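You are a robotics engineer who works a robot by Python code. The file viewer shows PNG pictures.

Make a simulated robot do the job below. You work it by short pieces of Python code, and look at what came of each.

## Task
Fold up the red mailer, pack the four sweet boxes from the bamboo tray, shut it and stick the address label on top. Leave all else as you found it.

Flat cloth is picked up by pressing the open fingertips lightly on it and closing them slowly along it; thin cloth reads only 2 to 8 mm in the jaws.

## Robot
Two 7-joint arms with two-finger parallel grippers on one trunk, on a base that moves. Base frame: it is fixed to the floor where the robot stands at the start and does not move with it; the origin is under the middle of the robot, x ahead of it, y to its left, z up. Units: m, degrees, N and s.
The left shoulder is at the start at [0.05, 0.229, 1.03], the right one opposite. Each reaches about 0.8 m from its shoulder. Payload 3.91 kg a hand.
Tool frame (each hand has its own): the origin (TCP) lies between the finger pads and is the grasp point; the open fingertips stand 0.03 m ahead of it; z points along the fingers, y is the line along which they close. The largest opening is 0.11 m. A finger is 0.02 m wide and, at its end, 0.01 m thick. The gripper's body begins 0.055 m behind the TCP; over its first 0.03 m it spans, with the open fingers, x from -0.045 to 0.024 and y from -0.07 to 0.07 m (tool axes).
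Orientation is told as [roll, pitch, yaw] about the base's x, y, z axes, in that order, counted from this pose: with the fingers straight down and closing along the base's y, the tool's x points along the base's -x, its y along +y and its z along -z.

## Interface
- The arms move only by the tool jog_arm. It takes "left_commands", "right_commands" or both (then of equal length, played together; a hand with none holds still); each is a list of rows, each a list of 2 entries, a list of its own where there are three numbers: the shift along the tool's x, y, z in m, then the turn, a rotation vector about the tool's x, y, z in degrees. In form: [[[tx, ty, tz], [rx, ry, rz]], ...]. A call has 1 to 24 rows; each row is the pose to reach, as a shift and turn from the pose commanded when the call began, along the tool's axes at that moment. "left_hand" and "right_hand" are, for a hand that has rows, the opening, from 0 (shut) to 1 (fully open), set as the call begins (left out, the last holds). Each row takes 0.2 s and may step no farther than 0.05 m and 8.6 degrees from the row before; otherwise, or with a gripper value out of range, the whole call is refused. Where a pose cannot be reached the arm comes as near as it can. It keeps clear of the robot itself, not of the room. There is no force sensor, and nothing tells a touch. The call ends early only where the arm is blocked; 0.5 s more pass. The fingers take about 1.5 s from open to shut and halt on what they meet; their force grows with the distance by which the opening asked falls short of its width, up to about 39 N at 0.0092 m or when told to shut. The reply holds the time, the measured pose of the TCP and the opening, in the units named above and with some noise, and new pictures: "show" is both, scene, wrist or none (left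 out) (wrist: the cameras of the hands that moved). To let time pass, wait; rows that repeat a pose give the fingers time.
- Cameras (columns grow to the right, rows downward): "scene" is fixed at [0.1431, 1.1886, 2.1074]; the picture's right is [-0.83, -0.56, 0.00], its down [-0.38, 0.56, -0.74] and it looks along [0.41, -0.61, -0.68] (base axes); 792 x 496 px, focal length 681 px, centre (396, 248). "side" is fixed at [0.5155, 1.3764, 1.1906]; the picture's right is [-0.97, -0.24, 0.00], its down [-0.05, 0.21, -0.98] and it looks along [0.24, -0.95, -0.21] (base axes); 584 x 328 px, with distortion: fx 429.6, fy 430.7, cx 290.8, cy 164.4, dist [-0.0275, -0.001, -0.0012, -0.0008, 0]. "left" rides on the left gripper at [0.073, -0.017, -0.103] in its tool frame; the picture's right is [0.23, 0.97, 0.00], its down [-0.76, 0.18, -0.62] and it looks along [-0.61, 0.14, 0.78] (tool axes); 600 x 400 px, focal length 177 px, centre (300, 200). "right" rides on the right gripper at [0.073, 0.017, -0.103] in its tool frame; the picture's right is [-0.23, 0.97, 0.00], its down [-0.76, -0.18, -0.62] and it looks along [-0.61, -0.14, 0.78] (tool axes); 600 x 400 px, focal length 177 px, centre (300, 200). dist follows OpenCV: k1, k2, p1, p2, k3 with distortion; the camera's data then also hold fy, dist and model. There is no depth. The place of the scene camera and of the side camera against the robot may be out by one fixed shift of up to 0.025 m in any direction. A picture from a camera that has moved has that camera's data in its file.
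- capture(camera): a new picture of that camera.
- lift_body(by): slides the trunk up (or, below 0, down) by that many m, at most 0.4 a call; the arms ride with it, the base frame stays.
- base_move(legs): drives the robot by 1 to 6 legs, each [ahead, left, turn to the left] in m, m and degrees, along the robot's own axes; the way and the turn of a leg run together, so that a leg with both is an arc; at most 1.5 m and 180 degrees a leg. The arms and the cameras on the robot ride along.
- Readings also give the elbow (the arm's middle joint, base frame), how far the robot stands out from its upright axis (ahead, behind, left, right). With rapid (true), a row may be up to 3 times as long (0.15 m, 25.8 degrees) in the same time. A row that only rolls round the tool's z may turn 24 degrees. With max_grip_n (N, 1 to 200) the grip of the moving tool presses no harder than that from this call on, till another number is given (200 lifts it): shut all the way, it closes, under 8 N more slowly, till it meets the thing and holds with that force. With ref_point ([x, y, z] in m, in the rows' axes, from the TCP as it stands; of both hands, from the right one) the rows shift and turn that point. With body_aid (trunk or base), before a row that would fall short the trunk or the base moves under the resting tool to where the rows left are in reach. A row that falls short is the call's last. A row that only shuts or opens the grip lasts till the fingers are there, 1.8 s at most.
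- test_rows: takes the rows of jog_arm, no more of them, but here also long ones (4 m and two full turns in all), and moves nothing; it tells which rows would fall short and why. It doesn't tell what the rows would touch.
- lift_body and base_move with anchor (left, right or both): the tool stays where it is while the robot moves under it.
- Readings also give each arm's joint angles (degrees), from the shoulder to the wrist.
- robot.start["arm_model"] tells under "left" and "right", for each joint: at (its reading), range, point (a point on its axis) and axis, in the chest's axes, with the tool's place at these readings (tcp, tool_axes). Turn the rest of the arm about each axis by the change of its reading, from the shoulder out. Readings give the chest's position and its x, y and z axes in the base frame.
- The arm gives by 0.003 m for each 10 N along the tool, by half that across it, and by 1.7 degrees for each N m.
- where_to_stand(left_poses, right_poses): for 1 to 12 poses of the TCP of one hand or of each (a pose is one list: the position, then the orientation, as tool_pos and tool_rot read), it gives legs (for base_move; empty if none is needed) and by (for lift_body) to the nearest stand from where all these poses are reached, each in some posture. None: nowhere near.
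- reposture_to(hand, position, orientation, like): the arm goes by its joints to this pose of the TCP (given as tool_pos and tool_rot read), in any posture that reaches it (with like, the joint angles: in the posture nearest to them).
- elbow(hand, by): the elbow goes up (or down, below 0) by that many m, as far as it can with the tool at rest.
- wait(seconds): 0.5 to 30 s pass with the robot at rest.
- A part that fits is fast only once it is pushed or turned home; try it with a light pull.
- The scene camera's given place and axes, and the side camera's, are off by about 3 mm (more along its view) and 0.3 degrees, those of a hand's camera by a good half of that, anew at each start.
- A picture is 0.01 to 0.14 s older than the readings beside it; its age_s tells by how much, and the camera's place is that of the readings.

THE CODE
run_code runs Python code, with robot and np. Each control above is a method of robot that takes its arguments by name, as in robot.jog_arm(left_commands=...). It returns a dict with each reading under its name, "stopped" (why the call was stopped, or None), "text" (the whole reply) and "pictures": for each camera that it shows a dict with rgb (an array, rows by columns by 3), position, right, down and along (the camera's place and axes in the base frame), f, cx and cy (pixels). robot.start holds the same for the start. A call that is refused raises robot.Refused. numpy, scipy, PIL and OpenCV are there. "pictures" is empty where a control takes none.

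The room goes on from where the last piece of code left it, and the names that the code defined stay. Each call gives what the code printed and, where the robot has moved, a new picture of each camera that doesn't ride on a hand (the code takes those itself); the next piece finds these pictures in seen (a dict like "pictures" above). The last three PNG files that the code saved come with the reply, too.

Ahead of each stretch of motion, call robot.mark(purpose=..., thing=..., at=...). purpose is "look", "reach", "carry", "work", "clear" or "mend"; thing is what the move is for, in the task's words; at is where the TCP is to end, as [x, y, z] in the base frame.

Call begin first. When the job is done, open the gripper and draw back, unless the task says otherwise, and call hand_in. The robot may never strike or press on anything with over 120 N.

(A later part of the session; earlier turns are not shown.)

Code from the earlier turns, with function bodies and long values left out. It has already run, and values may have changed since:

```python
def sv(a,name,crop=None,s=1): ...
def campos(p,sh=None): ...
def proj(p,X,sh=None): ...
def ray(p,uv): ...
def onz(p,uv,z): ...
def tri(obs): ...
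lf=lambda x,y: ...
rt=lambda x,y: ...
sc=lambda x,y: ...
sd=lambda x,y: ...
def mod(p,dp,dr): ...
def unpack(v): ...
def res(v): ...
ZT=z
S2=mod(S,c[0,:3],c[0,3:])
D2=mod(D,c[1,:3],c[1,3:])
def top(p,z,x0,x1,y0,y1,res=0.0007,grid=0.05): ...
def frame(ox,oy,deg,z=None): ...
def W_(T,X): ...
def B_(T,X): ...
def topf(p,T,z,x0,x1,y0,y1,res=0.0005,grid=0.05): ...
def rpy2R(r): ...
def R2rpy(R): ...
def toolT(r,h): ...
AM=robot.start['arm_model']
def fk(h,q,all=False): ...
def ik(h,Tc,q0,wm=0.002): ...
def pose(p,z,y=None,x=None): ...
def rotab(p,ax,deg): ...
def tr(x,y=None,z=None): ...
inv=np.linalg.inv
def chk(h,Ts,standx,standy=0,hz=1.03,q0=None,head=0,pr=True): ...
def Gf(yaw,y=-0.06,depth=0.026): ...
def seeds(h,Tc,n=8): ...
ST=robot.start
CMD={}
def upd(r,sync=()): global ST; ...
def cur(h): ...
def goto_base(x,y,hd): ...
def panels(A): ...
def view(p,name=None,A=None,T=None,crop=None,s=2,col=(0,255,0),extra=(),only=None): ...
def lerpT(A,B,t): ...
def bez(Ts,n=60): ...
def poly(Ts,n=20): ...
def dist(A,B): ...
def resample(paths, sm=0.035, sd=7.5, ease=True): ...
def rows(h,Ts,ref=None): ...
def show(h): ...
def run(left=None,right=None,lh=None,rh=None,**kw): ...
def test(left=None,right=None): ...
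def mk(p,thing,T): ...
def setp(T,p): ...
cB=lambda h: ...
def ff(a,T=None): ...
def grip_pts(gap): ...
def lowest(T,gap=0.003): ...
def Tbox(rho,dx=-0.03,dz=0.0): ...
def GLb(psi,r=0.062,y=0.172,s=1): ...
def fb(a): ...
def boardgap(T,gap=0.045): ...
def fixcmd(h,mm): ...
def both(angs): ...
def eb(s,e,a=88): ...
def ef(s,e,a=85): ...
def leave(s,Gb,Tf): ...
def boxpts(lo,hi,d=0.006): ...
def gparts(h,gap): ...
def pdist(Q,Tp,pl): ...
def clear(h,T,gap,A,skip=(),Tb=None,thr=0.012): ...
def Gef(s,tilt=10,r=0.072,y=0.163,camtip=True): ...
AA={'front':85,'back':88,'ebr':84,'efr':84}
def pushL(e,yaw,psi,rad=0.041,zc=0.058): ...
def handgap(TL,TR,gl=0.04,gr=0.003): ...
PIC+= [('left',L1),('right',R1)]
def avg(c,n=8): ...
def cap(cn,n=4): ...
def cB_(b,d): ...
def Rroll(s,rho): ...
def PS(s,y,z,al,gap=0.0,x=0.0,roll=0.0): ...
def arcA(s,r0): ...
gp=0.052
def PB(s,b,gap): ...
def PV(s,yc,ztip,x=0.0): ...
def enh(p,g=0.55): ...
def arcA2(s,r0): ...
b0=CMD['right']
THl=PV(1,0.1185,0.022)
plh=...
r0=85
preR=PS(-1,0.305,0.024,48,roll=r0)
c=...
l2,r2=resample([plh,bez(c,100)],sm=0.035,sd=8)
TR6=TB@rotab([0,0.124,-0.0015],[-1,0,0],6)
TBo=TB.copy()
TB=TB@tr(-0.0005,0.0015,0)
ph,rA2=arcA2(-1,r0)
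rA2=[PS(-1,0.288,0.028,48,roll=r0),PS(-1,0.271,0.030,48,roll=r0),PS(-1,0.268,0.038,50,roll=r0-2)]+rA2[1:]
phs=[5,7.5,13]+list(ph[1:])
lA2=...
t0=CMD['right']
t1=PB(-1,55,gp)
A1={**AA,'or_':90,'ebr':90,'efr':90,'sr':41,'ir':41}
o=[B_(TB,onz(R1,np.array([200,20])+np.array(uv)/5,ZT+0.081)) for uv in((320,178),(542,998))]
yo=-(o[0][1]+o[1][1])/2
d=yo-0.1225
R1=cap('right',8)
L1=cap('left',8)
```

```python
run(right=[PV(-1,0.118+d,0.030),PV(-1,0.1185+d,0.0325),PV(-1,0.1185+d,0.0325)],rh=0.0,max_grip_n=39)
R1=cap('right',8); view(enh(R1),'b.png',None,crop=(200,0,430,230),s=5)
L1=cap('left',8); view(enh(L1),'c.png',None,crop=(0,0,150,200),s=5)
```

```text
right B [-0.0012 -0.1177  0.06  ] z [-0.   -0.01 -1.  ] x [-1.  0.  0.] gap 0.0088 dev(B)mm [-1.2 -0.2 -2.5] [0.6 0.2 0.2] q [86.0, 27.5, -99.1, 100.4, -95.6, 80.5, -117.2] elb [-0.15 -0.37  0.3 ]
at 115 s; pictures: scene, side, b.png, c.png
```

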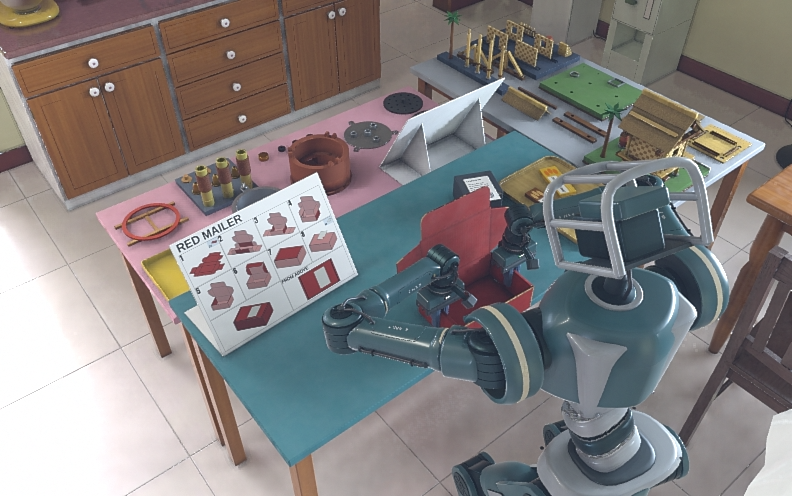

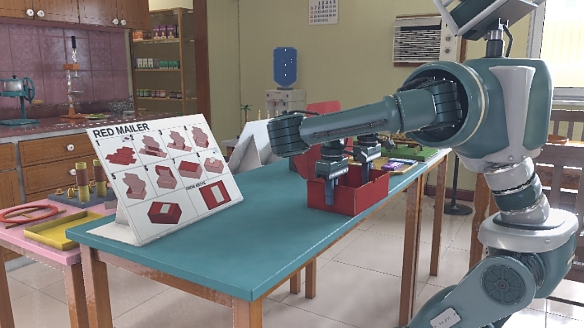

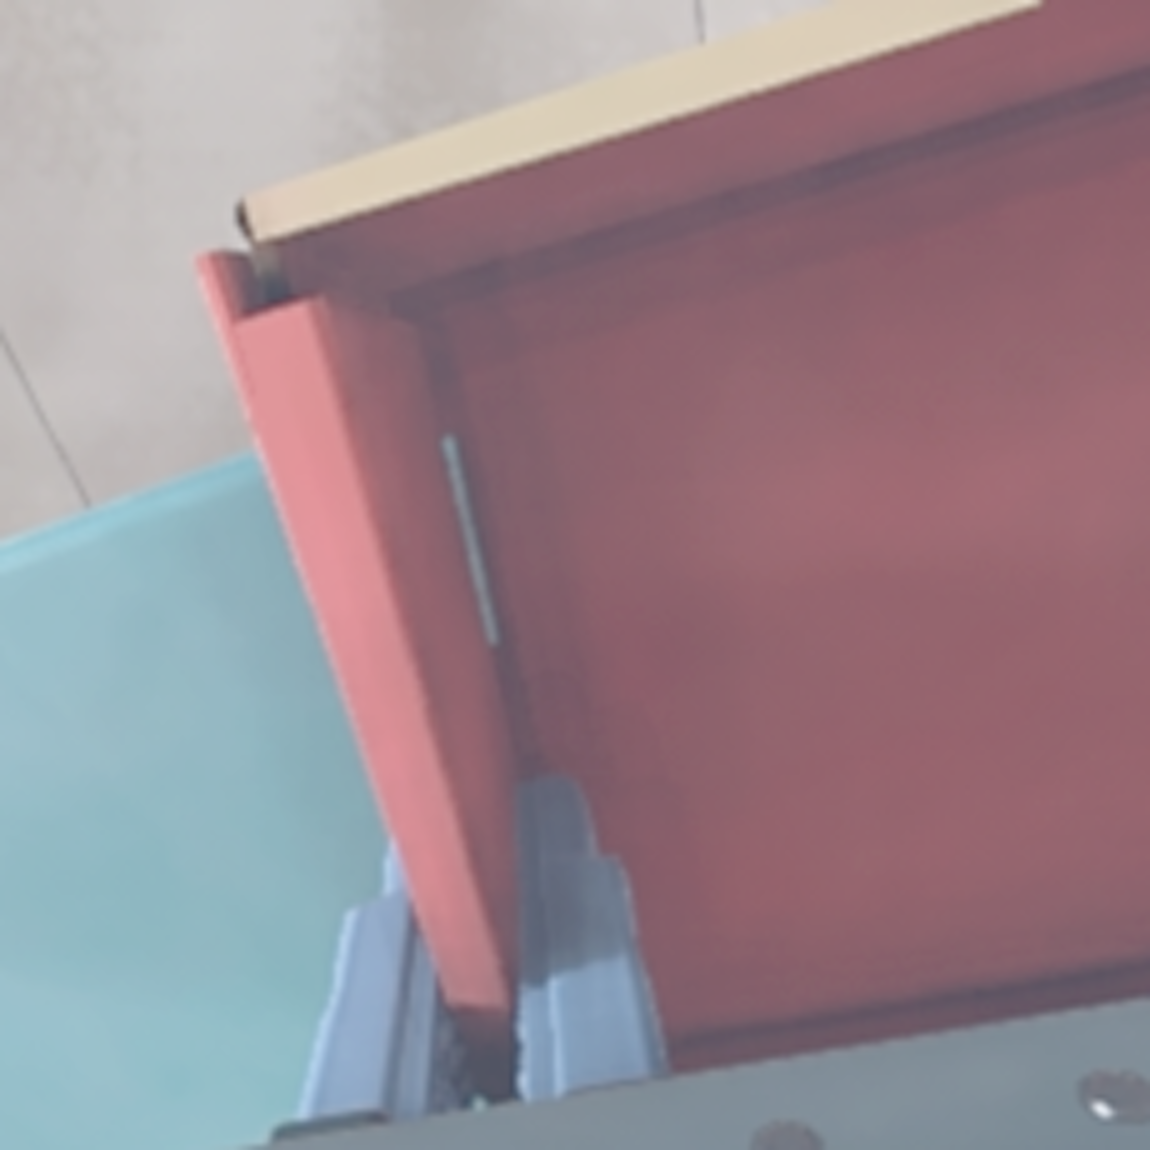

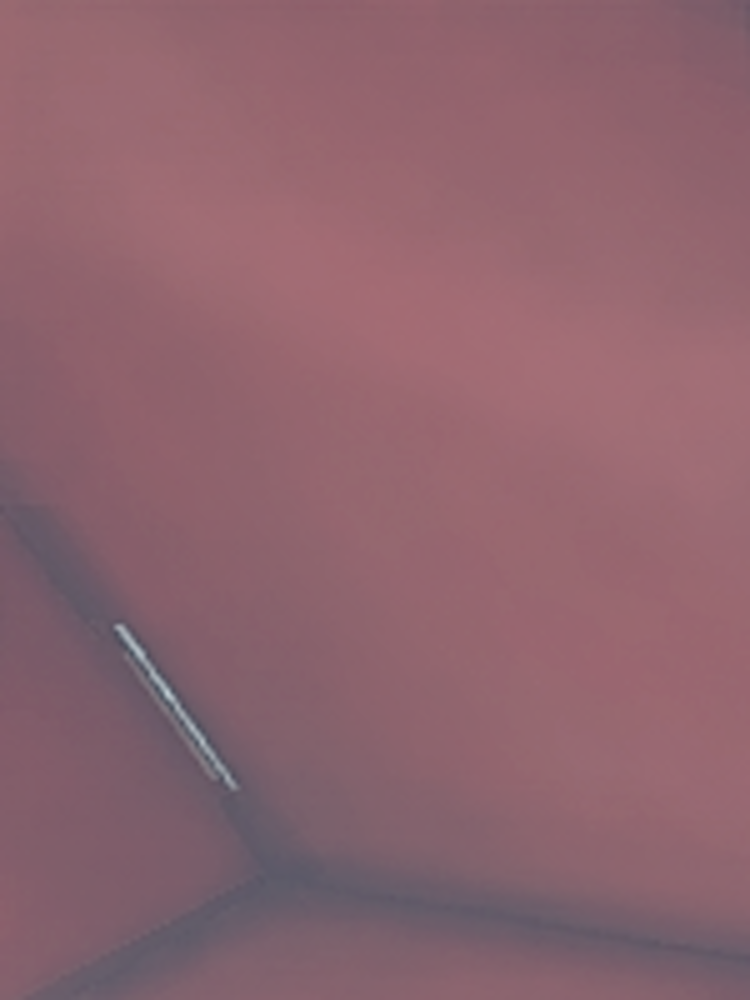

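```python
run(right=[PV(-1,0.1175+d,z) for z in(0.030,0.026,0.022,0.018,0.015)],rh=0.0,max_grip_n=10)
R1=cap('right',8); view(enh(R1),'a.png',None,crop=(200,0,430,230),s=4)
run(right=[PV(-1,0.116+d,0.022),PV(-1,0.115+d,0.024)],rh=0.028/0.11,max_grip_n=30)
R1=cap('right',8); view(enh(R1),'b.png',None,crop=(200,0,430,230),s=5)
L1=cap('left',8); view(enh(L1),'c.png',None,crop=(0,0,150,200),s=5)
```

```text
right B [-0.0003 -0.1181  0.0497] z [ 0. -0. -1.] x [-1.    0.01 -0.  ] gap 0.0096 dev(B)mm [-0.3 -1.6  4.7] [ 0.1 -0.1  0.3] q [84.8, 27.2, -99.4, 99.4, -96.6, 79.3, -117.8] elb [-0.15 -0.37  0.3 ]
right B [-0.0006 -0.1132  0.0534] z [-0.01  0.   -1.  ] x [-1.    0.    0.01] gap 0.0285 dev(B)mm [-0.6  0.8 -0.6] [-0.2  0.5  0.2] q [85.1, 26.9, -99.1, 99.6, -95.9, 79.6, -117.4] elb [-0.15 -0.36  0.3 ]
at 118 s; pictures: scene, side, a.png, b.png, c.png
```

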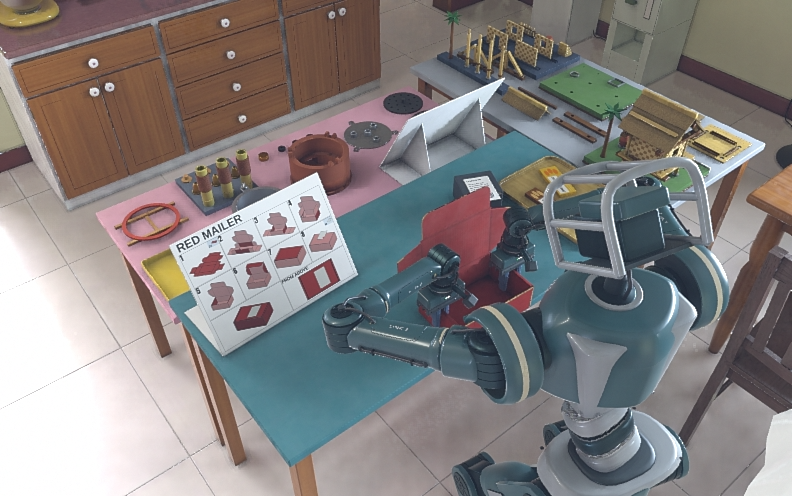

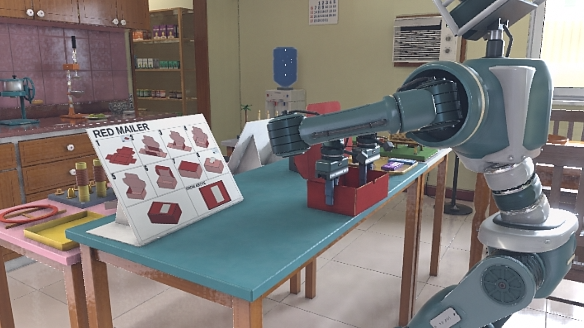

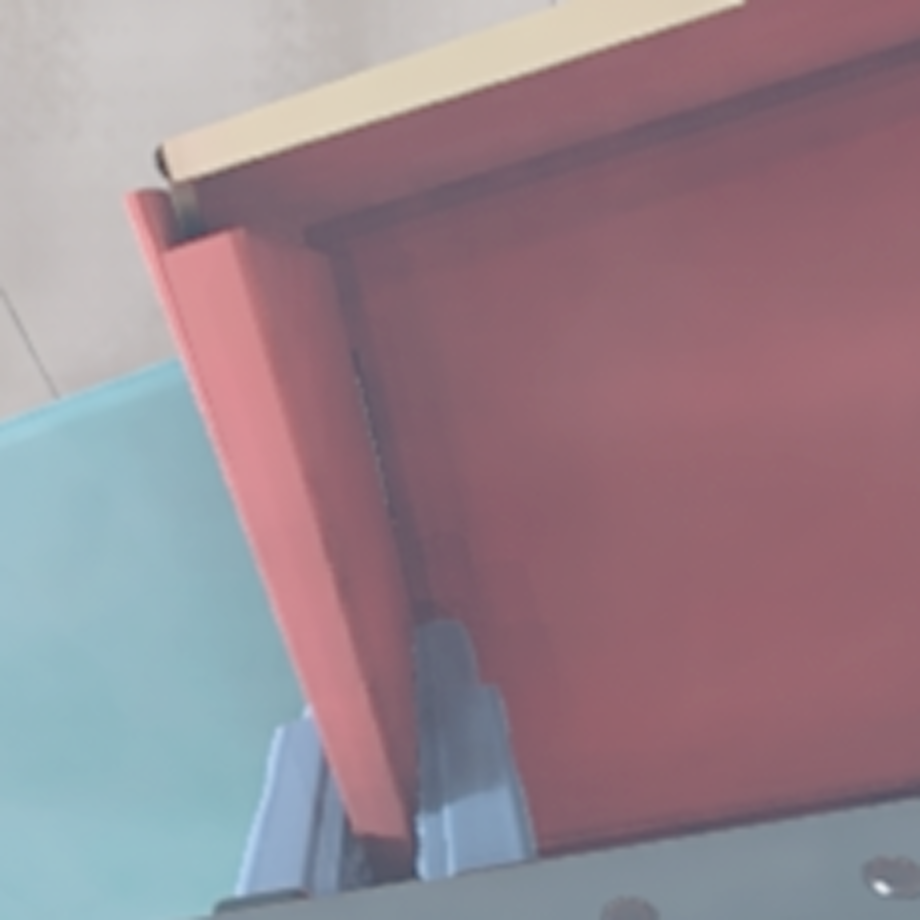

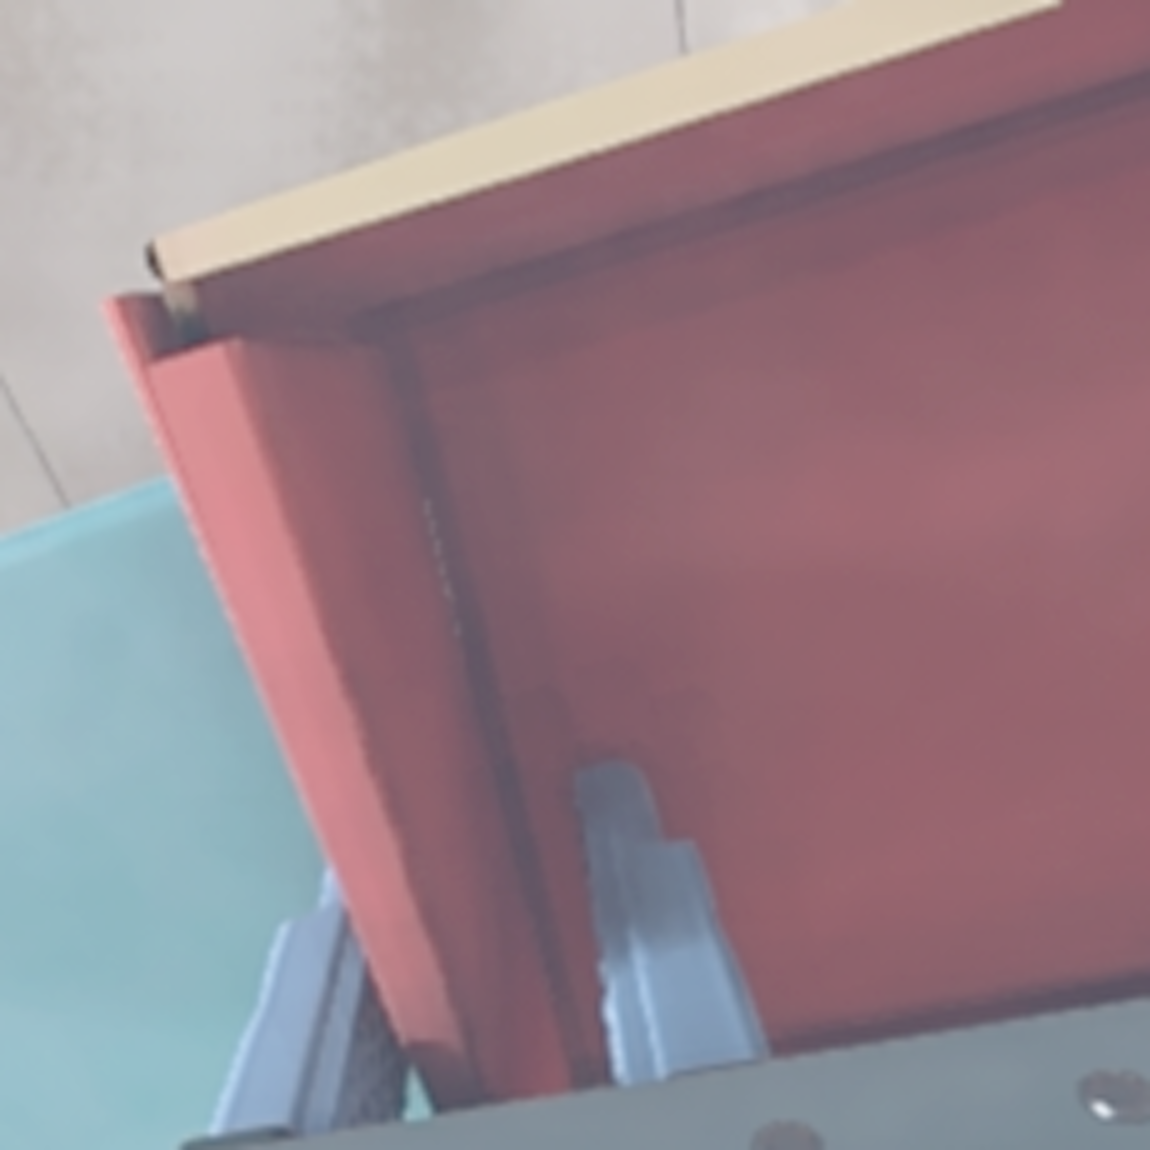

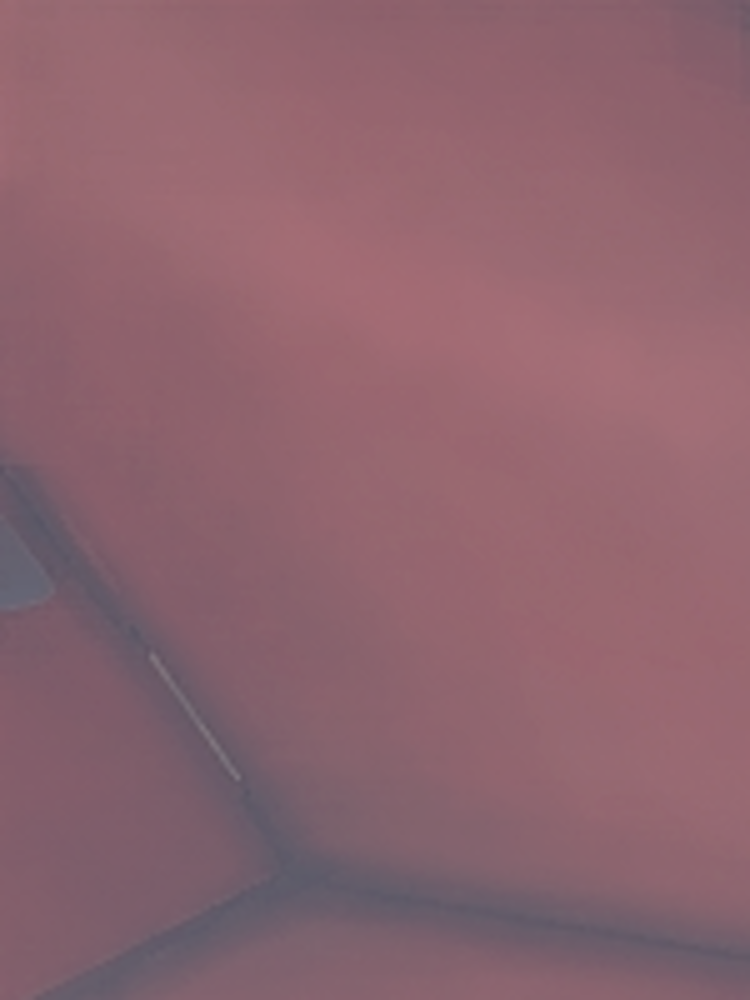

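```python
AA.update(or_=89,sr=90,ir=90,ebr=90,efr=90)
print('robot in B',B_(TB,[*ST['robot x, y, heading'][:2],ZT]),ST['chest position'])
S1=cap('scene',10); D1=cap('side',10)
# label: scene crop (440,140)x7 and side crop (80,100)x4 of the first pictures
sc7=lambda x,y:(S2,np.array([440+x/7,140+y/7]))
sv(D2,'a.png',(280,135,430,185),9)
pl_=[p for c_,p in PIC if c_=='left']
print(len(PIC))
for nm,uv in dict(far_l=(162,272),far_r=(335,251),near_r=(430,411),near_l=(251,443),box_fl=(100,257),box_fr=(355,215),box_nl_bot=(166,530),box_nr_bot=(422,488),box_nl_top=(172,405)).items():
    print(nm,[np.round(B_(TB,onz(*sc7(*uv),ZT+z)),3) for z in(-0.0015,0.06,0.07)])
```

```text
robot in B [-0.41452609  0.04081533  0.        ] [0.2735, 0.2782, 1.1088]
41
far_l [array([ 0.449, -0.334, -0.001]), array([ 0.387, -0.279,  0.06 ]), array([ 0.377, -0.27 ,  0.07 ])]
far_r [array([ 0.415, -0.409, -0.001]), array([ 0.356, -0.35 ,  0.06 ]), array([ 0.346, -0.341,  0.07 ])]
near_r [array([ 0.302, -0.366, -0.001]), array([ 0.247, -0.309,  0.06 ]), array([ 0.239, -0.3  ,  0.07 ])]
near_l [array([ 0.33 , -0.287, -0.001]), array([ 0.274, -0.234,  0.06 ]), array([ 0.265, -0.225,  0.07 ])]
box_fl [array([ 0.474, -0.318, -0.001]), array([ 0.411, -0.264,  0.06 ]), array([ 0.401, -0.255,  0.07 ])]
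box_fr [array([ 0.431, -0.435, -0.001]), array([ 0.371, -0.375,  0.06 ]), array([ 0.361, -0.365,  0.07 ])]
box_nl_bot [array([ 0.306, -0.219, -0.001]), array([ 0.251, -0.169,  0.06 ]), array([ 0.242, -0.161,  0.07 ])]
box_nr_bot [array([ 0.264, -0.328, -0.001]), array([ 0.211, -0.273,  0.06 ]), array([ 0.203, -0.264,  0.07 ])]
box_nl_top [array([ 0.371, -0.276, -0.001]), array([ 0.313, -0.223,  0.06 ]), array([ 0.304, -0.215,  0.07 ])]
at 118 s; pictures: a.png
```

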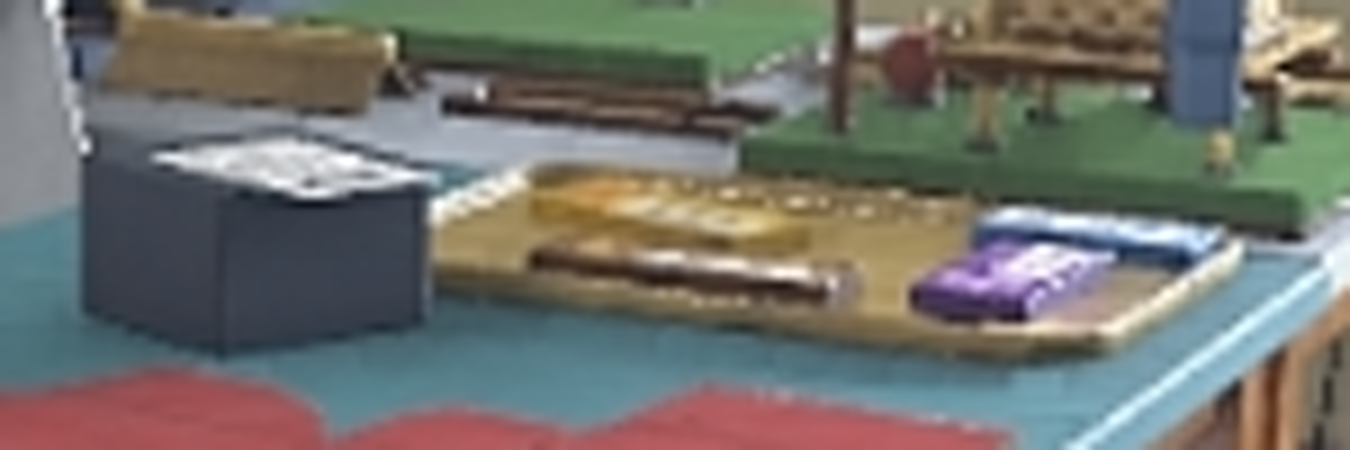

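```python
HL=np.array([0.156,0,0.0005])
def Tlid(c,a=88): return fb(a)@rotab(HL,[0,-1,0],c)
def Tflap(s,e,c,a=88): return Tlid(c,a)@rotab([0,s*0.11,0.0005],[s,0,0],e)
def Gd(s,psi,r=0.105,d=0.06):
    p=np.radians(psi); return pose([0.156+r,s*(0.11+d),0],[-np.sin(p),-s*np.cos(p),0],x=[1,0,0])
for sx,hz in((-0.46,1.12),(-0.52,1.12),(-0.52,1.2)):
  for psi in(40,55):
    print(sx,hz,psi)
    seq=[(0,0),(30,0),(60,0),(97,0),(97,20),(97,47)]
    chk('left',[Tflap(1,e,c)@Gd(1,psi) for e,c in seq],sx,0,hz,q0=np.array([70,55,-80,90,-60,55,-70.]))
```

```text
-0.46 1.12 40
[ 79  46 -77  76 -52  72 -68] err 0.0000 elbowB [-0.19  0.44  0.3 ]
[ 76  60 -77 106 -79  46 -21] err 0.0000 elbowB [-0.24  0.49  0.3 ]
[  69   56  -70  124 -129   59   42] err 0.0000 elbowB [-0.23  0.48  0.28]
[  89   34  -94  123 -141   93   96] err 0.0000 elbowB [-0.14  0.38  0.33]
[  98   26 -121  132 -164   99  125] err 0.0001 elbowB [-0.12  0.35  0.37]
[ 100   -1 -147  123 -164  115  160] err 0.0354 elbowB [-0.1   0.21  0.37]
-0.46 1.12 55
[ 87  44 -84  77 -63  76 -59] err 0.0000 elbowB [-0.17  0.43  0.33]
[ 86  54 -83 102 -83  61 -13] err 0.0000 elbowB [-0.21  0.47  0.33]
[  86   51  -84  117 -110   67   39] err 0.0000 elbowB [-0.2   0.46  0.33]
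[  97   33  -96  116 -119   86   91] err 0.0000 elbowB [-0.14  0.38  0.37]
[  96   32 -110  130 -148   91  114] err 0.0000 elbowB [-0.14  0.38  0.36]
[ 102    1 -147  128 -164  110  160] err 0.0032 elbowB [-0.1   0.23  0.39]
-0.52 1.12 40
[ 82  34 -78  52 -51  79 -76] err 0.0000 elbowB [-0.2   0.39  0.3 ]
[ 79  51 -79  90 -73  48 -30] err 0.0000 elbowB [-0.26  0.46  0.3 ]
[  73   50  -73  110 -124   54   35] err 0.0000 elbowB [-0.27  0.46  0.28]
[  88   32  -92  110 -141   85   89] err 0.0000 elbowB [-0.2   0.38  0.33]
[  97   27 -119  121 -164   89  119] err 0.0001 elbowB [-0.19  0.36  0.37]
[  98   -2 -147  112 -164  113  158] err 0.0270 elbowB [-0.16  0.21  0.37]
-0.52 1.12 55
[ 88  32 -85  54 -61  81 -69] err 0.0000 elbowB [-0.2   0.37  0.33]
[ 87  45 -85  85 -78  62 -23] err 0.0000 elbowB [-0.24  0.43  0.33]
[  88   45  -86  102 -106   63   31] err 0.0000 elbowB [-0.24  0.44  0.33]
[  96   30  -96  102 -118   81   82] err 0.0000 elbowB [-0.19  0.37  0.37]
[  94   32 -106  119 -148   83  105] err 0.0000 elbowB [-0.2   0.38  0.35]
[ 105    4 -147  119 -164   98  156] err 0.0074 elbowB [-0.17  0.24  0.4 ]
-0.52 1.2 40
[ 74  31 -77  47 -53  76 -84] err 0.0000 elbowB [-0.2   0.37  0.35]
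[ 69  49 -79  87 -75  42 -37] err 0.0000 elbowB [-0.27  0.45  0.35]
[  55   47  -66  107 -135   51   32] err 0.0000 elbowB [-0.28  0.45  0.3 ]
[  73   31  -89  107 -155   83   88] err 0.0000 elbowB [-0.21  0.37  0.34]
[ 100   12 -140  113 -164   84  142] err 0.0001 elbowB [-0.17  0.28  0.46]
[  85   -4 -147   99 -164  111  157] err 0.0470 elbowB [-0.16  0.2   0.38]
-0.52 1.2 55
[ 80  30 -84  52 -63  75 -74] err 0.0000 elbowB [-0.2   0.37  0.37]
[ 77  44 -84  84 -83  55 -26] err 0.0000 elbowB [-0.24  0.43  0.37]
[  75   44  -83  101 -117   58   31] err 0.0000 elbowB [-0.24  0.43  0.36]
[  83   30  -94  101 -131   79   83] err 0.0000 elbowB [-0.19  0.37  0.38]
[  81   31 -108  114 -161   81  107] err 0.0000 elbowB [-0.2   0.37  0.37]
[  92    1 -147  107 -164   99  155] err 0.0259 elbowB [-0.16  0.22  0.41]
at 118 s; pictures: none, as the robot has not moved
```

```python
for sx,hz in((-0.48,1.03),(-0.52,1.03),(-0.52,1.09)):
  for psi in(70,):
    print(sx,hz,psi)
    seq=[(0,0),(50,0),(99,0),(99,25),(99,47)]
    chk('left',[Tflap(1,e,c)@Gd(1,psi,0.124,0.055) for e,c in seq],sx,0,hz,q0=np.array([90,45,-85,80,-60,85,-60.]))
for e,c in seq+[(25,0),(75,0)]: print(e,c,clear('left',Tflap(1,e,c)@Gd(1,70,0.124,0.055),0.003,{**AA,'back':88,'lid':c,'dl':e,'dr':e},skip=('dl',)),round(handgap(Tflap(1,e,c)@Gd(1,70,0.124,0.055),Tflap(-1,e,c)@Gd(-1,70,0.124,0.055),0.003),3))
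def Ttuck(t,c,a=88): return Tlid(c,a)@rotab([0.3035,0,0.0005],[0,-1,0],t)
for xs in(1,-1):
  Gt=pose([0.3035+0.04,-0.117,0],[0,1,0],x=[xs,0,0]); print('tuck, camera side',xs)
  C=frame(-0.52,0,0,1.03-ZT); ss=seeds('right',inv(C)@Ttuck(0,47)@Gt)
  ss=[q for q in ss if q[5]>0] or ss
  chk('right',[Ttuck(t,c)@Gt for t,c in((0,47),(50,47),(101,50),(101,70))],-0.52,0,1.03,q0=ss[0])
  for t,c in((0,47),(50,47),(101,50),(101,70)): print(clear('right',Ttuck(t,c)@Gt,0.003,{**AA,'back':88,'lid':c,'dl':90,'dr':90,'tuck':t},skip=('tuck',)))
```

```text
-0.48 1.03 70
[106  32 -93  64 -62  91 -54] err 0.0000 elbowB [-0.17  0.38  0.32]
[112  40 -95  92 -76  80  13] err 0.0000 elbowB [-0.2   0.41  0.34]
[ 118   27 -102   94  -83   85   74] err 0.0000 elbowB [-0.18  0.35  0.38]
[ 116   34 -104  124 -115   83  103] err 0.0000 elbowB [-0.19  0.39  0.36]
[ 109   28 -117  138 -150   96  127] err 0.0001 elbowB [-0.16  0.36  0.33]
-0.52 1.03 70
[105  23 -93  47 -63  94 -63] err 0.0000 elbowB [-0.19  0.33  0.32]
[110  35 -96  81 -75  80   7] err 0.0000 elbowB [-0.22  0.39  0.34]
[ 116   24 -102   83  -83   84   67] err 0.0000 elbowB [-0.21  0.33  0.37]
[ 113   33 -103  116 -116   80   97] err 0.0000 elbowB [-0.22  0.38  0.35]
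[ 105   31 -113  131 -153   91  120] err 0.0000 elbowB [-0.2   0.37  0.31]
-0.52 1.09 70
[ 99  26 -92  52 -66  88 -62] err 0.0000 elbowB [-0.19  0.35  0.35]
[102  37 -94  85 -82  75   9] err 0.0000 elbowB [-0.22  0.4   0.36]
[ 108   25 -101   87  -91   82   71] err 0.0000 elbowB [-0.19  0.34  0.39]
[ 104   33 -104  118 -126   80  101] err 0.0000 elbowB [-0.21  0.38  0.37]
[  96   30 -118  128 -163   91  123] err 0.0001 elbowB [-0.19  0.37  0.33]
0 0 ['f+-table -609', 'f--table -609', 'body-table -542', 'cam-table -470'] 0.203
50 0 ['f+-table -608', 'f--table -608', 'body-table -539', 'cam-table -469'] 0.196
99 0 ['f+-table -607', 'f--table -607', 'body-table -537', 'cam-table -467'] 0.065
99 25 ['f+-table -638', 'f--table -639', 'body-table -601', 'cam-table -502'] 0.065
99 47 ['f+-table -675', 'f--table -677', 'body-table -675', 'cam-table -564'] 0.065
25 0 ['f+-table -608', 'f--table -609', 'body-table -541', 'cam-table -469'] 0.206
75 0 ['f+-table -607', 'f--table -607', 'body-table -537', 'cam-table -468'] 0.134
tuck, camera side 1
[  40   37  -21   99  -53   67 -101] err 0.0000 elbowB [-0.29 -0.41  0.07]
[  31   29  -11  101  -62   75 -149] err 0.0000 elbowB [-0.31 -0.38  0.03]
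[  29    8    7  110  -90   96 -172] err 0.0835 elbowB [-0.3  -0.27 -0.01]
[  86   55 -113   96 -164  -53 -112] err 0.0001 elbowB [-0.28 -0.47  0.23]
['f+-table -575', 'f--table -588', 'body-table -641', 'cam-table -526']
['f+-table -599', 'f--table -616', 'body-table -660', 'cam-table -607']
['f+-table -646', 'f--table -655', 'body-table -688', 'cam-table -723']
['f+-table -696', 'f--table -700', 'body-table -736', 'cam-table -784']
tuck, camera side -1
[ 38  33 -17  99 -58  71  82] err 0.0000 elbowB [-0.29 -0.39  0.05]
[ 32  33 -15 101 -59  72  29] err 0.0000 elbowB [-0.31 -0.39  0.04]
[ 30  31 -16  96 -60  74 -31] err 0.0000 elbowB [-0.32 -0.38  0.03]
[ 25  33 -18  96 -57  72 -59] err 0.0000 elbowB [-0.34 -0.39  0.02]
['f+-table -588', 'f--table -575', 'body-table -626', 'cam-table -667']
['f+-table -616', 'f--table -599', 'body-table -662', 'cam-table -633']
['f+-table -655', 'f--table -646', 'body-table -705', 'cam-table -606']
['f+-table -700', 'f--table -696', 'body-table -740', 'cam-table -635']
at 118 s; pictures: none, as the robot has not moved
```

```python
import inspect
print(TB); print(AA); print(ST.keys())
ps=cap('scene',4); pd=cap('side',4)
sv(ps['rgb'],'a_scene.png') if False else None
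```

```text
[[ 0.93667219  0.35020738  0.          0.64398122]
 [-0.35020738  0.93667219  0.          0.09249932]
 [ 0.          0.          1.          0.78195061]
 [ 0.          0.          0.          1.        ]]
{'front': 88, 'back': 87, 'ebr': 90, 'efr': 90, 'ebl': 90, 'efl': 90, 'ol': 89, 'sl': 90, 'il': 90, 'or_': 89, 'sr': 90, 'ir': 90}
dict_keys(['stopped', 'text', 'time_s', 'left_tool_pos', 'left_tool_rot', 'left_finger_gap', 'left_joint angles', 'left_elbow', 'right_tool_pos', 'right_tool_rot', 'right_finger_gap', 'right_joint angles', 'right_elbow', "right joints allow a turn about the tool's z of", 'trunk travel left (down, up)', 'robot x, y, heading', 'stands out', 'chest position', 'chest axes', 'pictures'])
at 118 s; pictures: none, as the robot has not moved
```

```python
sv(ps['rgb'],'a_scene.png',s=2); sv(pd['rgb'],'a_side.png',s=2)
print(ST['text'])
```

```text
time_s: 117.8
left_tool_pos: [0.6845, 0.202, 0.8346]
left_tool_rot: [0.1, -0.3, -20.4]
left_finger_gap: 0.0089
left_joint angles: [73.8, 43.8, -87.3, 115.5, -104.5, 87.4, -96.9]
left_elbow: [0.735, 0.499, 1.0413]
right_tool_pos: [0.6038, -0.0133, 0.8354]
right_tool_rot: [0.2, 0.5, -20.7]
right_finger_gap: 0.0285
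right_joint angles: [85.1, 26.9, -99.1, 99.6, -95.9, 79.6, -117.4]
right_elbow: [0.3729, -0.1951, 1.0828]
right joints allow a turn about the tool's z of: [290.0, -50.0]
trunk travel left (down, up): [-0.329, 0.174]
robot x, y, heading: [0.27, 0.2759, -31.7]
stands out: [0.483, 0.295, 0.489, 0.412]
chest position: [0.2735, 0.2782, 1.1088]
chest axes: [[0.8513, -0.5246, 0.0002], [0.5246, 0.8513, 0.0], [-0.0002, 0.0001, 1.0]]
at 118 s; pictures: a_scene.png, a_side.png
```

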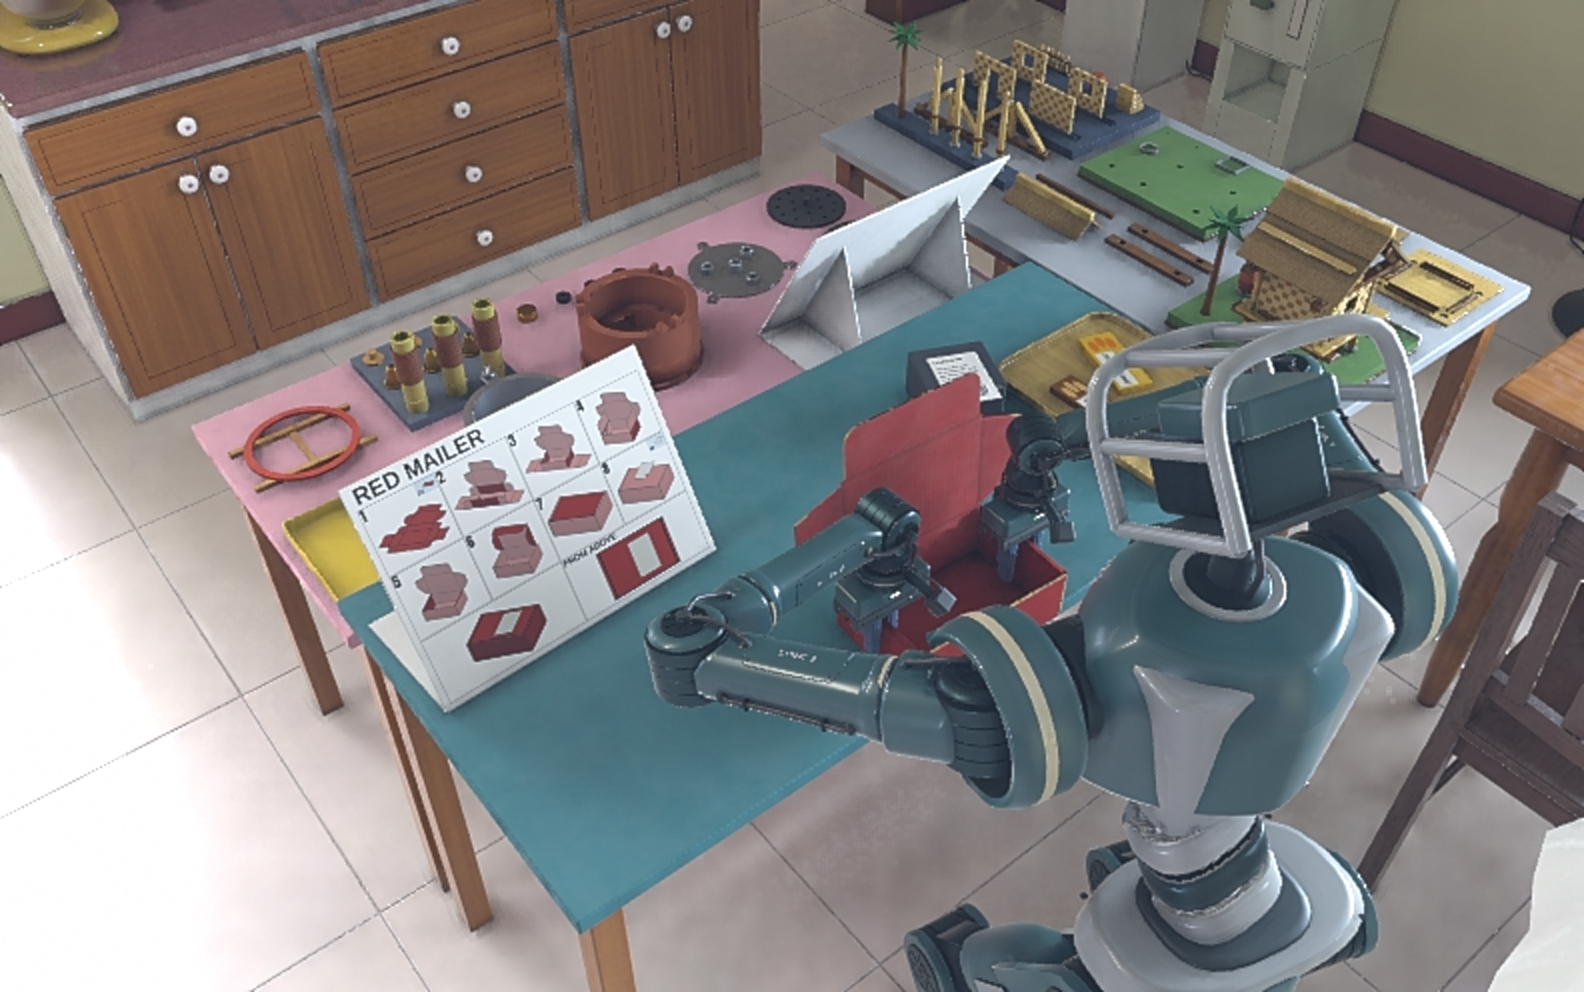

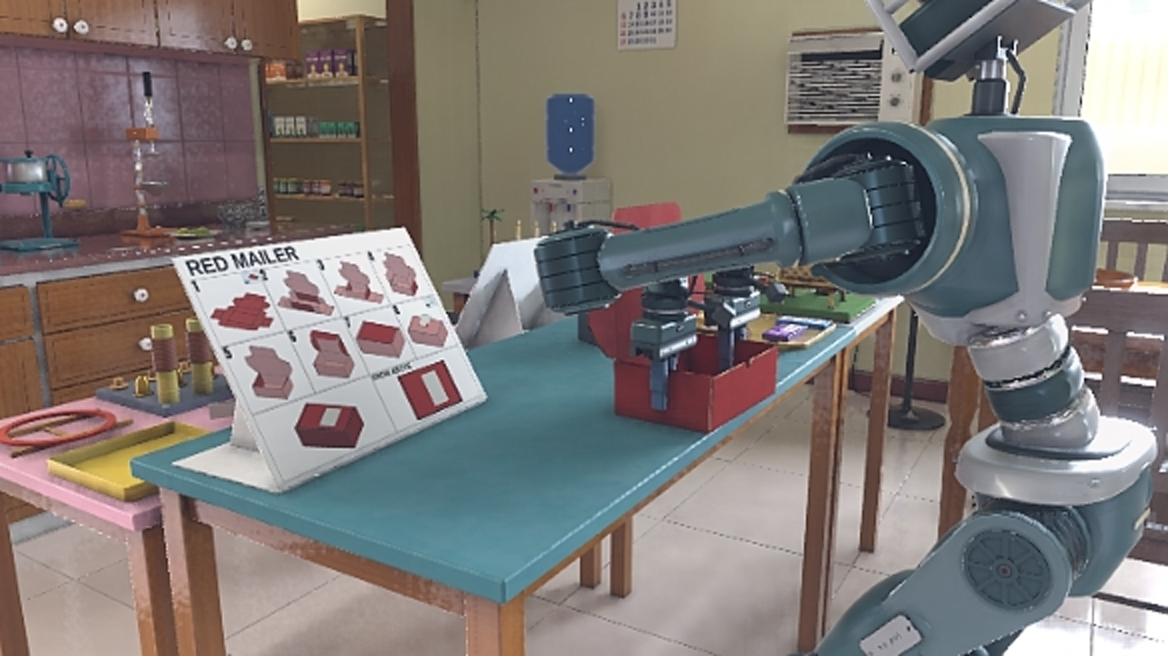

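```python
print(AM['right']['range'], AM['left']['range'])
sv(S2,'a_board.png',crop=(160,160,370,370),s=5)
```

```text
[[-66.0, 170.0], [-23.0, 147.0], [-147.0, 147.0], [2.0, 144.0], [-164.0, 164.0], [-115.0, 115.0], [-172.0, 172.0]] [[-66.0, 170.0], [-23.0, 147.0], [-147.0, 147.0], [2.0, 144.0], [-164.0, 164.0], [-115.0, 115.0], [-172.0, 172.0]]
at 118 s; pictures: a_board.png
```

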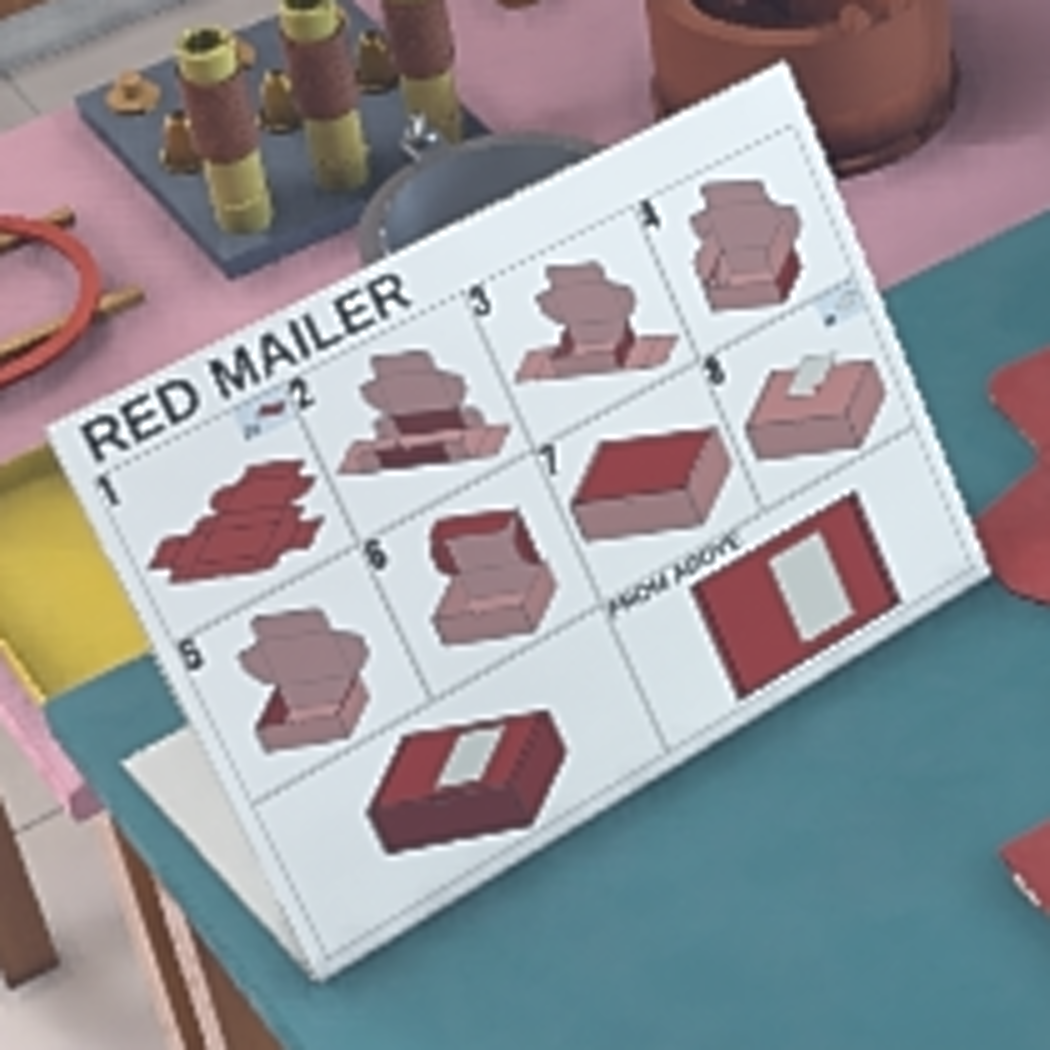

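```python
def GV(x,y,z,cam):  # vertical tool, box frame, camera heading
    a=np.radians(cam); return pose([x,y,z],[0,0,-1],x=[np.cos(a),np.sin(a),0])
seq=[GV(0.057,-0.517,0.12,90),GV(0.057,-0.517,0.035,90),GV(0.0,-0.2,0.15,135),GV(0.008,0.04,0.14,180),GV(0.008,0.04,0.035,180),GV(0.06,-0.63,0.035,180),GV(0.008,-0.04,0.035,180),
     GV(0.187,-0.452,0.035,183),GV(0.01,0,0.15,90),GV(0.01,0,0.052,90),GV(0.25,-0.552,0.12,164),GV(0.25,-0.552,0.035,164),GV(0.01,0,0.07,90)]
for st in [(-0.39,-0.12,3),(-0.38,-0.14,3),(-0.37,-0.15,0)]:
    print(st); chk('right',seq,st[0],st[1],1.11,np.array(ST['right_joint angles']),st[2])
im=topf(S2,TB,0.018,-0.15,0.45,-0.9,-0.15,res=0.0008); sv(im,'a_top.png')
```

```text
(-0.39, -0.12, 3)
[ 89  76 -92 100 -91  87 -63] err 0.0000 elbowB [-0.22 -0.64  0.33]
[ 76  74 -92  97 -96  76 -63] err 0.0000 elbowB [-0.21 -0.63  0.3 ]
[ 97  35 -96 116 -85  86 -52] err 0.0000 elbowB [-0.06 -0.49  0.36]
[ 96 -10 -96  74 -82  84 -94] err 0.0000 elbowB [-0.03 -0.26  0.36]
[  83  -11 -101   70  -94   78  -95] err 0.0000 elbowB [-0.04 -0.25  0.29]
[  81   78  -98   82  -90   73 -172] err 0.0046 elbowB [-0.23 -0.64  0.31]
[  82    4 -100   88  -97   79  -92] err 0.0000 elbowB [-0.02 -0.33  0.28]
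[  81   46  -95   65  -91   77 -161] err 0.0000 elbowB [-0.09 -0.54  0.29]
[100  -3 -99  83 -79  82  -3] err 0.0000 elbowB [-0.03 -0.3   0.38]
[  87   -4 -103   81  -90   77   -3] err 0.0000 elbowB [-0.02 -0.29  0.31]
[  88   33  -90   22  -90   87 -172] err 0.0056 elbowB [-0.05 -0.48  0.32]
[  79   32  -88   20  -90   78 -172] err 0.0113 elbowB [-0.05 -0.48  0.28]
[ 85  -3 -97  81 -94  82  -2] err 0.0000 elbowB [-0.02 -0.3   0.3 ]
(-0.38, -0.14, 3)
[ 89  76 -92 105 -91  87 -58] err 0.0000 elbowB [-0.21 -0.66  0.33]
[ 76  74 -92 101 -97  76 -58] err 0.0000 elbowB [-0.2  -0.65  0.3 ]
[ 98  32 -96 116 -85  85 -49] err 0.0000 elbowB [-0.04 -0.5   0.36]
[ 96 -14 -96  71 -82  85 -93] err 0.0000 elbowB [-0.03 -0.26  0.35]
[  82  -15 -101   67  -94   79  -94] err 0.0000 elbowB [-0.03 -0.25  0.28]
[  76   79  -92   86  -92   74 -170] err 0.0000 elbowB [-0.23 -0.66  0.31]
[ 81   1 -98  86 -99  81 -90] err 0.0000 elbowB [-0.01 -0.34  0.28]
[  81   47  -95   70  -92   77 -156] err 0.0000 elbowB [-0.08 -0.57  0.29]
[ 99  -6 -98  80 -80  83  -2] err 0.0000 elbowB [-0.02 -0.3   0.37]
[  87   -7 -102   78  -91   78   -1] err 0.0000 elbowB [-0.02 -0.29  0.31]
[  89   37  -94   32  -86   87 -166] err 0.0001 elbowB [-0.05 -0.52  0.32]
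[  80   32  -91   22  -88   79 -171] err 0.0002 elbowB [-0.04 -0.5   0.28]
[ 85  -6 -97  79 -93  82  -1] err 0.0000 elbowB [-0.02 -0.3   0.3 ]
(-0.37, -0.15, 0)
[ 90  72 -94 105 -91  87 -56] err 0.0000 elbowB [-0.2  -0.67  0.33]
[ 78  69 -93 102 -98  76 -56] err 0.0000 elbowB [-0.2  -0.66  0.3 ]
[ 98  26 -96 114 -84  85 -48] err 0.0000 elbowB [-0.04 -0.5   0.37]
[ 95 -20 -96  67 -83  85 -95] err 0.0001 elbowB [-0.04 -0.26  0.35]
[  80  -20 -100   63  -95   80  -96] err 0.0000 elbowB [-0.04 -0.25  0.28]
[  77   76  -92   88  -93   75 -167] err 0.0000 elbowB [-0.23 -0.67  0.31]
[ 80  -4 -98  83 -99  81 -91] err 0.0000 elbowB [-0.02 -0.34  0.27]
[  81   42  -95   70  -92   78 -155] err 0.0000 elbowB [-0.08 -0.57  0.29]
[ 99 -12 -97  77 -80  83  -3] err 0.0000 elbowB [-0.02 -0.3   0.37]
[  86  -12 -101   75  -91   79   -2] err 0.0000 elbowB [-0.02 -0.29  0.3 ]
[  89   33  -94   33  -86   87 -164] err 0.0001 elbowB [-0.05 -0.53  0.32]
[  80   29  -91   25  -88   79 -168] err 0.0001 elbowB [-0.04 -0.51  0.28]
[ 85 -12 -97  75 -93  83  -2] err 0.0000 elbowB [-0.02 -0.3   0.3 ]
at 118 s; pictures: a_top.png
```

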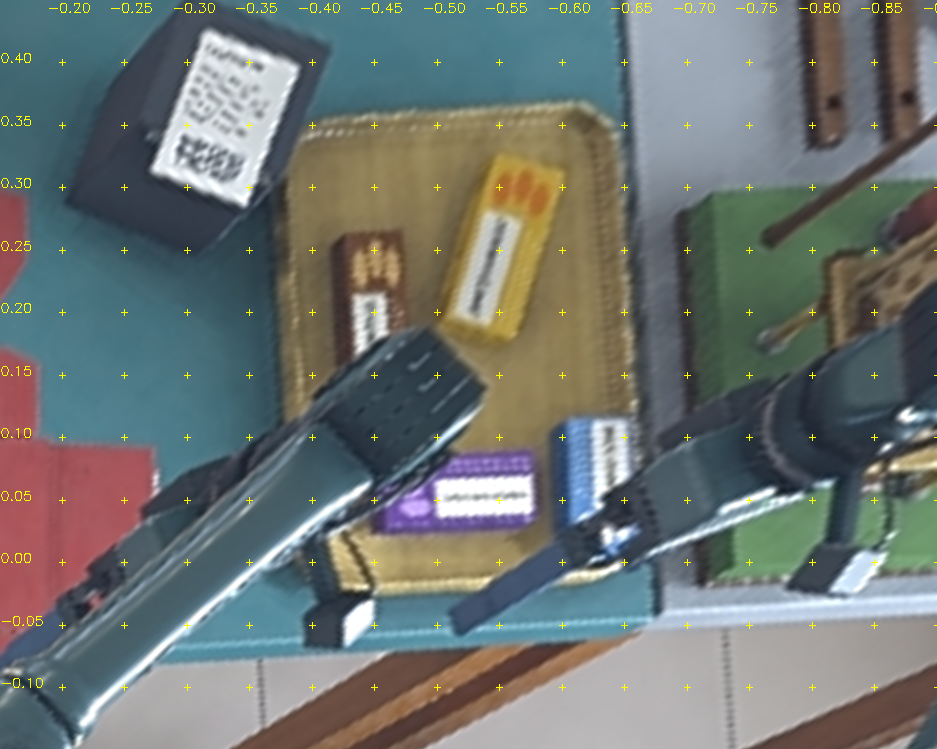

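```python
def standT(): 
    x,y,h=ST['robot x, y, heading']; return frame(x,y,h)
Cold=standT(); Cnew=TB@frame(-0.375,-0.16,6,0)
TRt=Cold@inv(Cnew)@TB@GV(0.045,-0.517,0.135,90)
TLt=Cold@GV(0.30,0.35,0.16,180)
print(np.round(inv(TB)@TRt,3)); print(np.round(inv(TB)@TLt,3))
up=lambda T,d: tr(0,0,d)@T
pl=poly([CMD['left'],up(CMD['left'],0.045)],10)[:-1]+bez([up(CMD['left'],0.045),up(CMD['left'],0.115),up(lerpT(CMD['left'],TLt,0.25),0.085),TLt],50)
pr=poly([CMD['right'],up(CMD['right'],0.045)],10)[:-1]+bez([up(CMD['right'],0.045),up(CMD['right'],0.115),up(setp(CMD['right'],lerpT(CMD['right'],TRt,0.3)[:3,3]),0.07),TRt],50)
Ls,Rs=resample([pl,pr],0.04,8)
print(len(Ls))
for a,b in zip(Ls,Rs): print(np.round((inv(TB)@a)[:3,3],3),clear('left',a,0.035,AA),np.round((inv(TB)@b)[:3,3],3),clear('right',b,0.085,AA), round(boardgap(a),3))
test(left=Ls,right=Rs)
```

```text
[[ 0.296  0.955  0.    -0.119]
 [ 0.955 -0.296  0.    -0.424]
 [ 0.     0.    -1.     0.135]
 [ 0.     0.     0.     1.   ]]
[[-0.981  0.194  0.    -0.052]
 [ 0.194  0.981  0.     0.326]
 [ 0.     0.    -1.     0.16 ]
 [ 0.     0.     0.     1.   ]]
17
[0.001 0.117 0.071] ['f+-ol 12', 'f+-sl 11'] [ 0.    -0.114  0.073] [] 0.26
[0.    0.118 0.11 ] ['f+-sl 12'] [-0.001 -0.115  0.112] [] 0.279
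[-0.003  0.132  0.142] [] [-0.01  -0.139  0.14 ] [] 0.285
[-0.009  0.154  0.154] [] [-0.023 -0.173  0.147] [] 0.293
[-0.014  0.173  0.158] [] [-0.034 -0.203  0.149] [] 0.297
[-0.018  0.189  0.16 ] [] [-0.044 -0.228  0.148] [] 0.3
[-0.022  0.205  0.161] [] [-0.053 -0.251  0.147] [] 0.302
[-0.025  0.219  0.162] [] [-0.061 -0.273  0.146] [] 0.303
[-0.029  0.233  0.162] [] [-0.069 -0.293  0.144] [] 0.305
[-0.032  0.247  0.162] [] [-0.076 -0.313  0.143] [] 0.306
[-0.036  0.26   0.162] [] [-0.083 -0.331  0.141] [] 0.307
[-0.039  0.272  0.161] [] [-0.09  -0.349  0.14 ] [] 0.308
[-0.042  0.285  0.161] [] [-0.097 -0.367  0.139] [] 0.309
[-0.045  0.297  0.161] [] [-0.103 -0.384  0.138] [] 0.31
[-0.048  0.309  0.16 ] [] [-0.11  -0.4    0.137] [] 0.311
[-0.051  0.32   0.16 ] [] [-0.116 -0.416  0.135] [] 0.312
[-0.052  0.326  0.16 ] [] [-0.119 -0.424  0.135] [] 0.313
every row is in reach
at 118 s; pictures: scene, side
```

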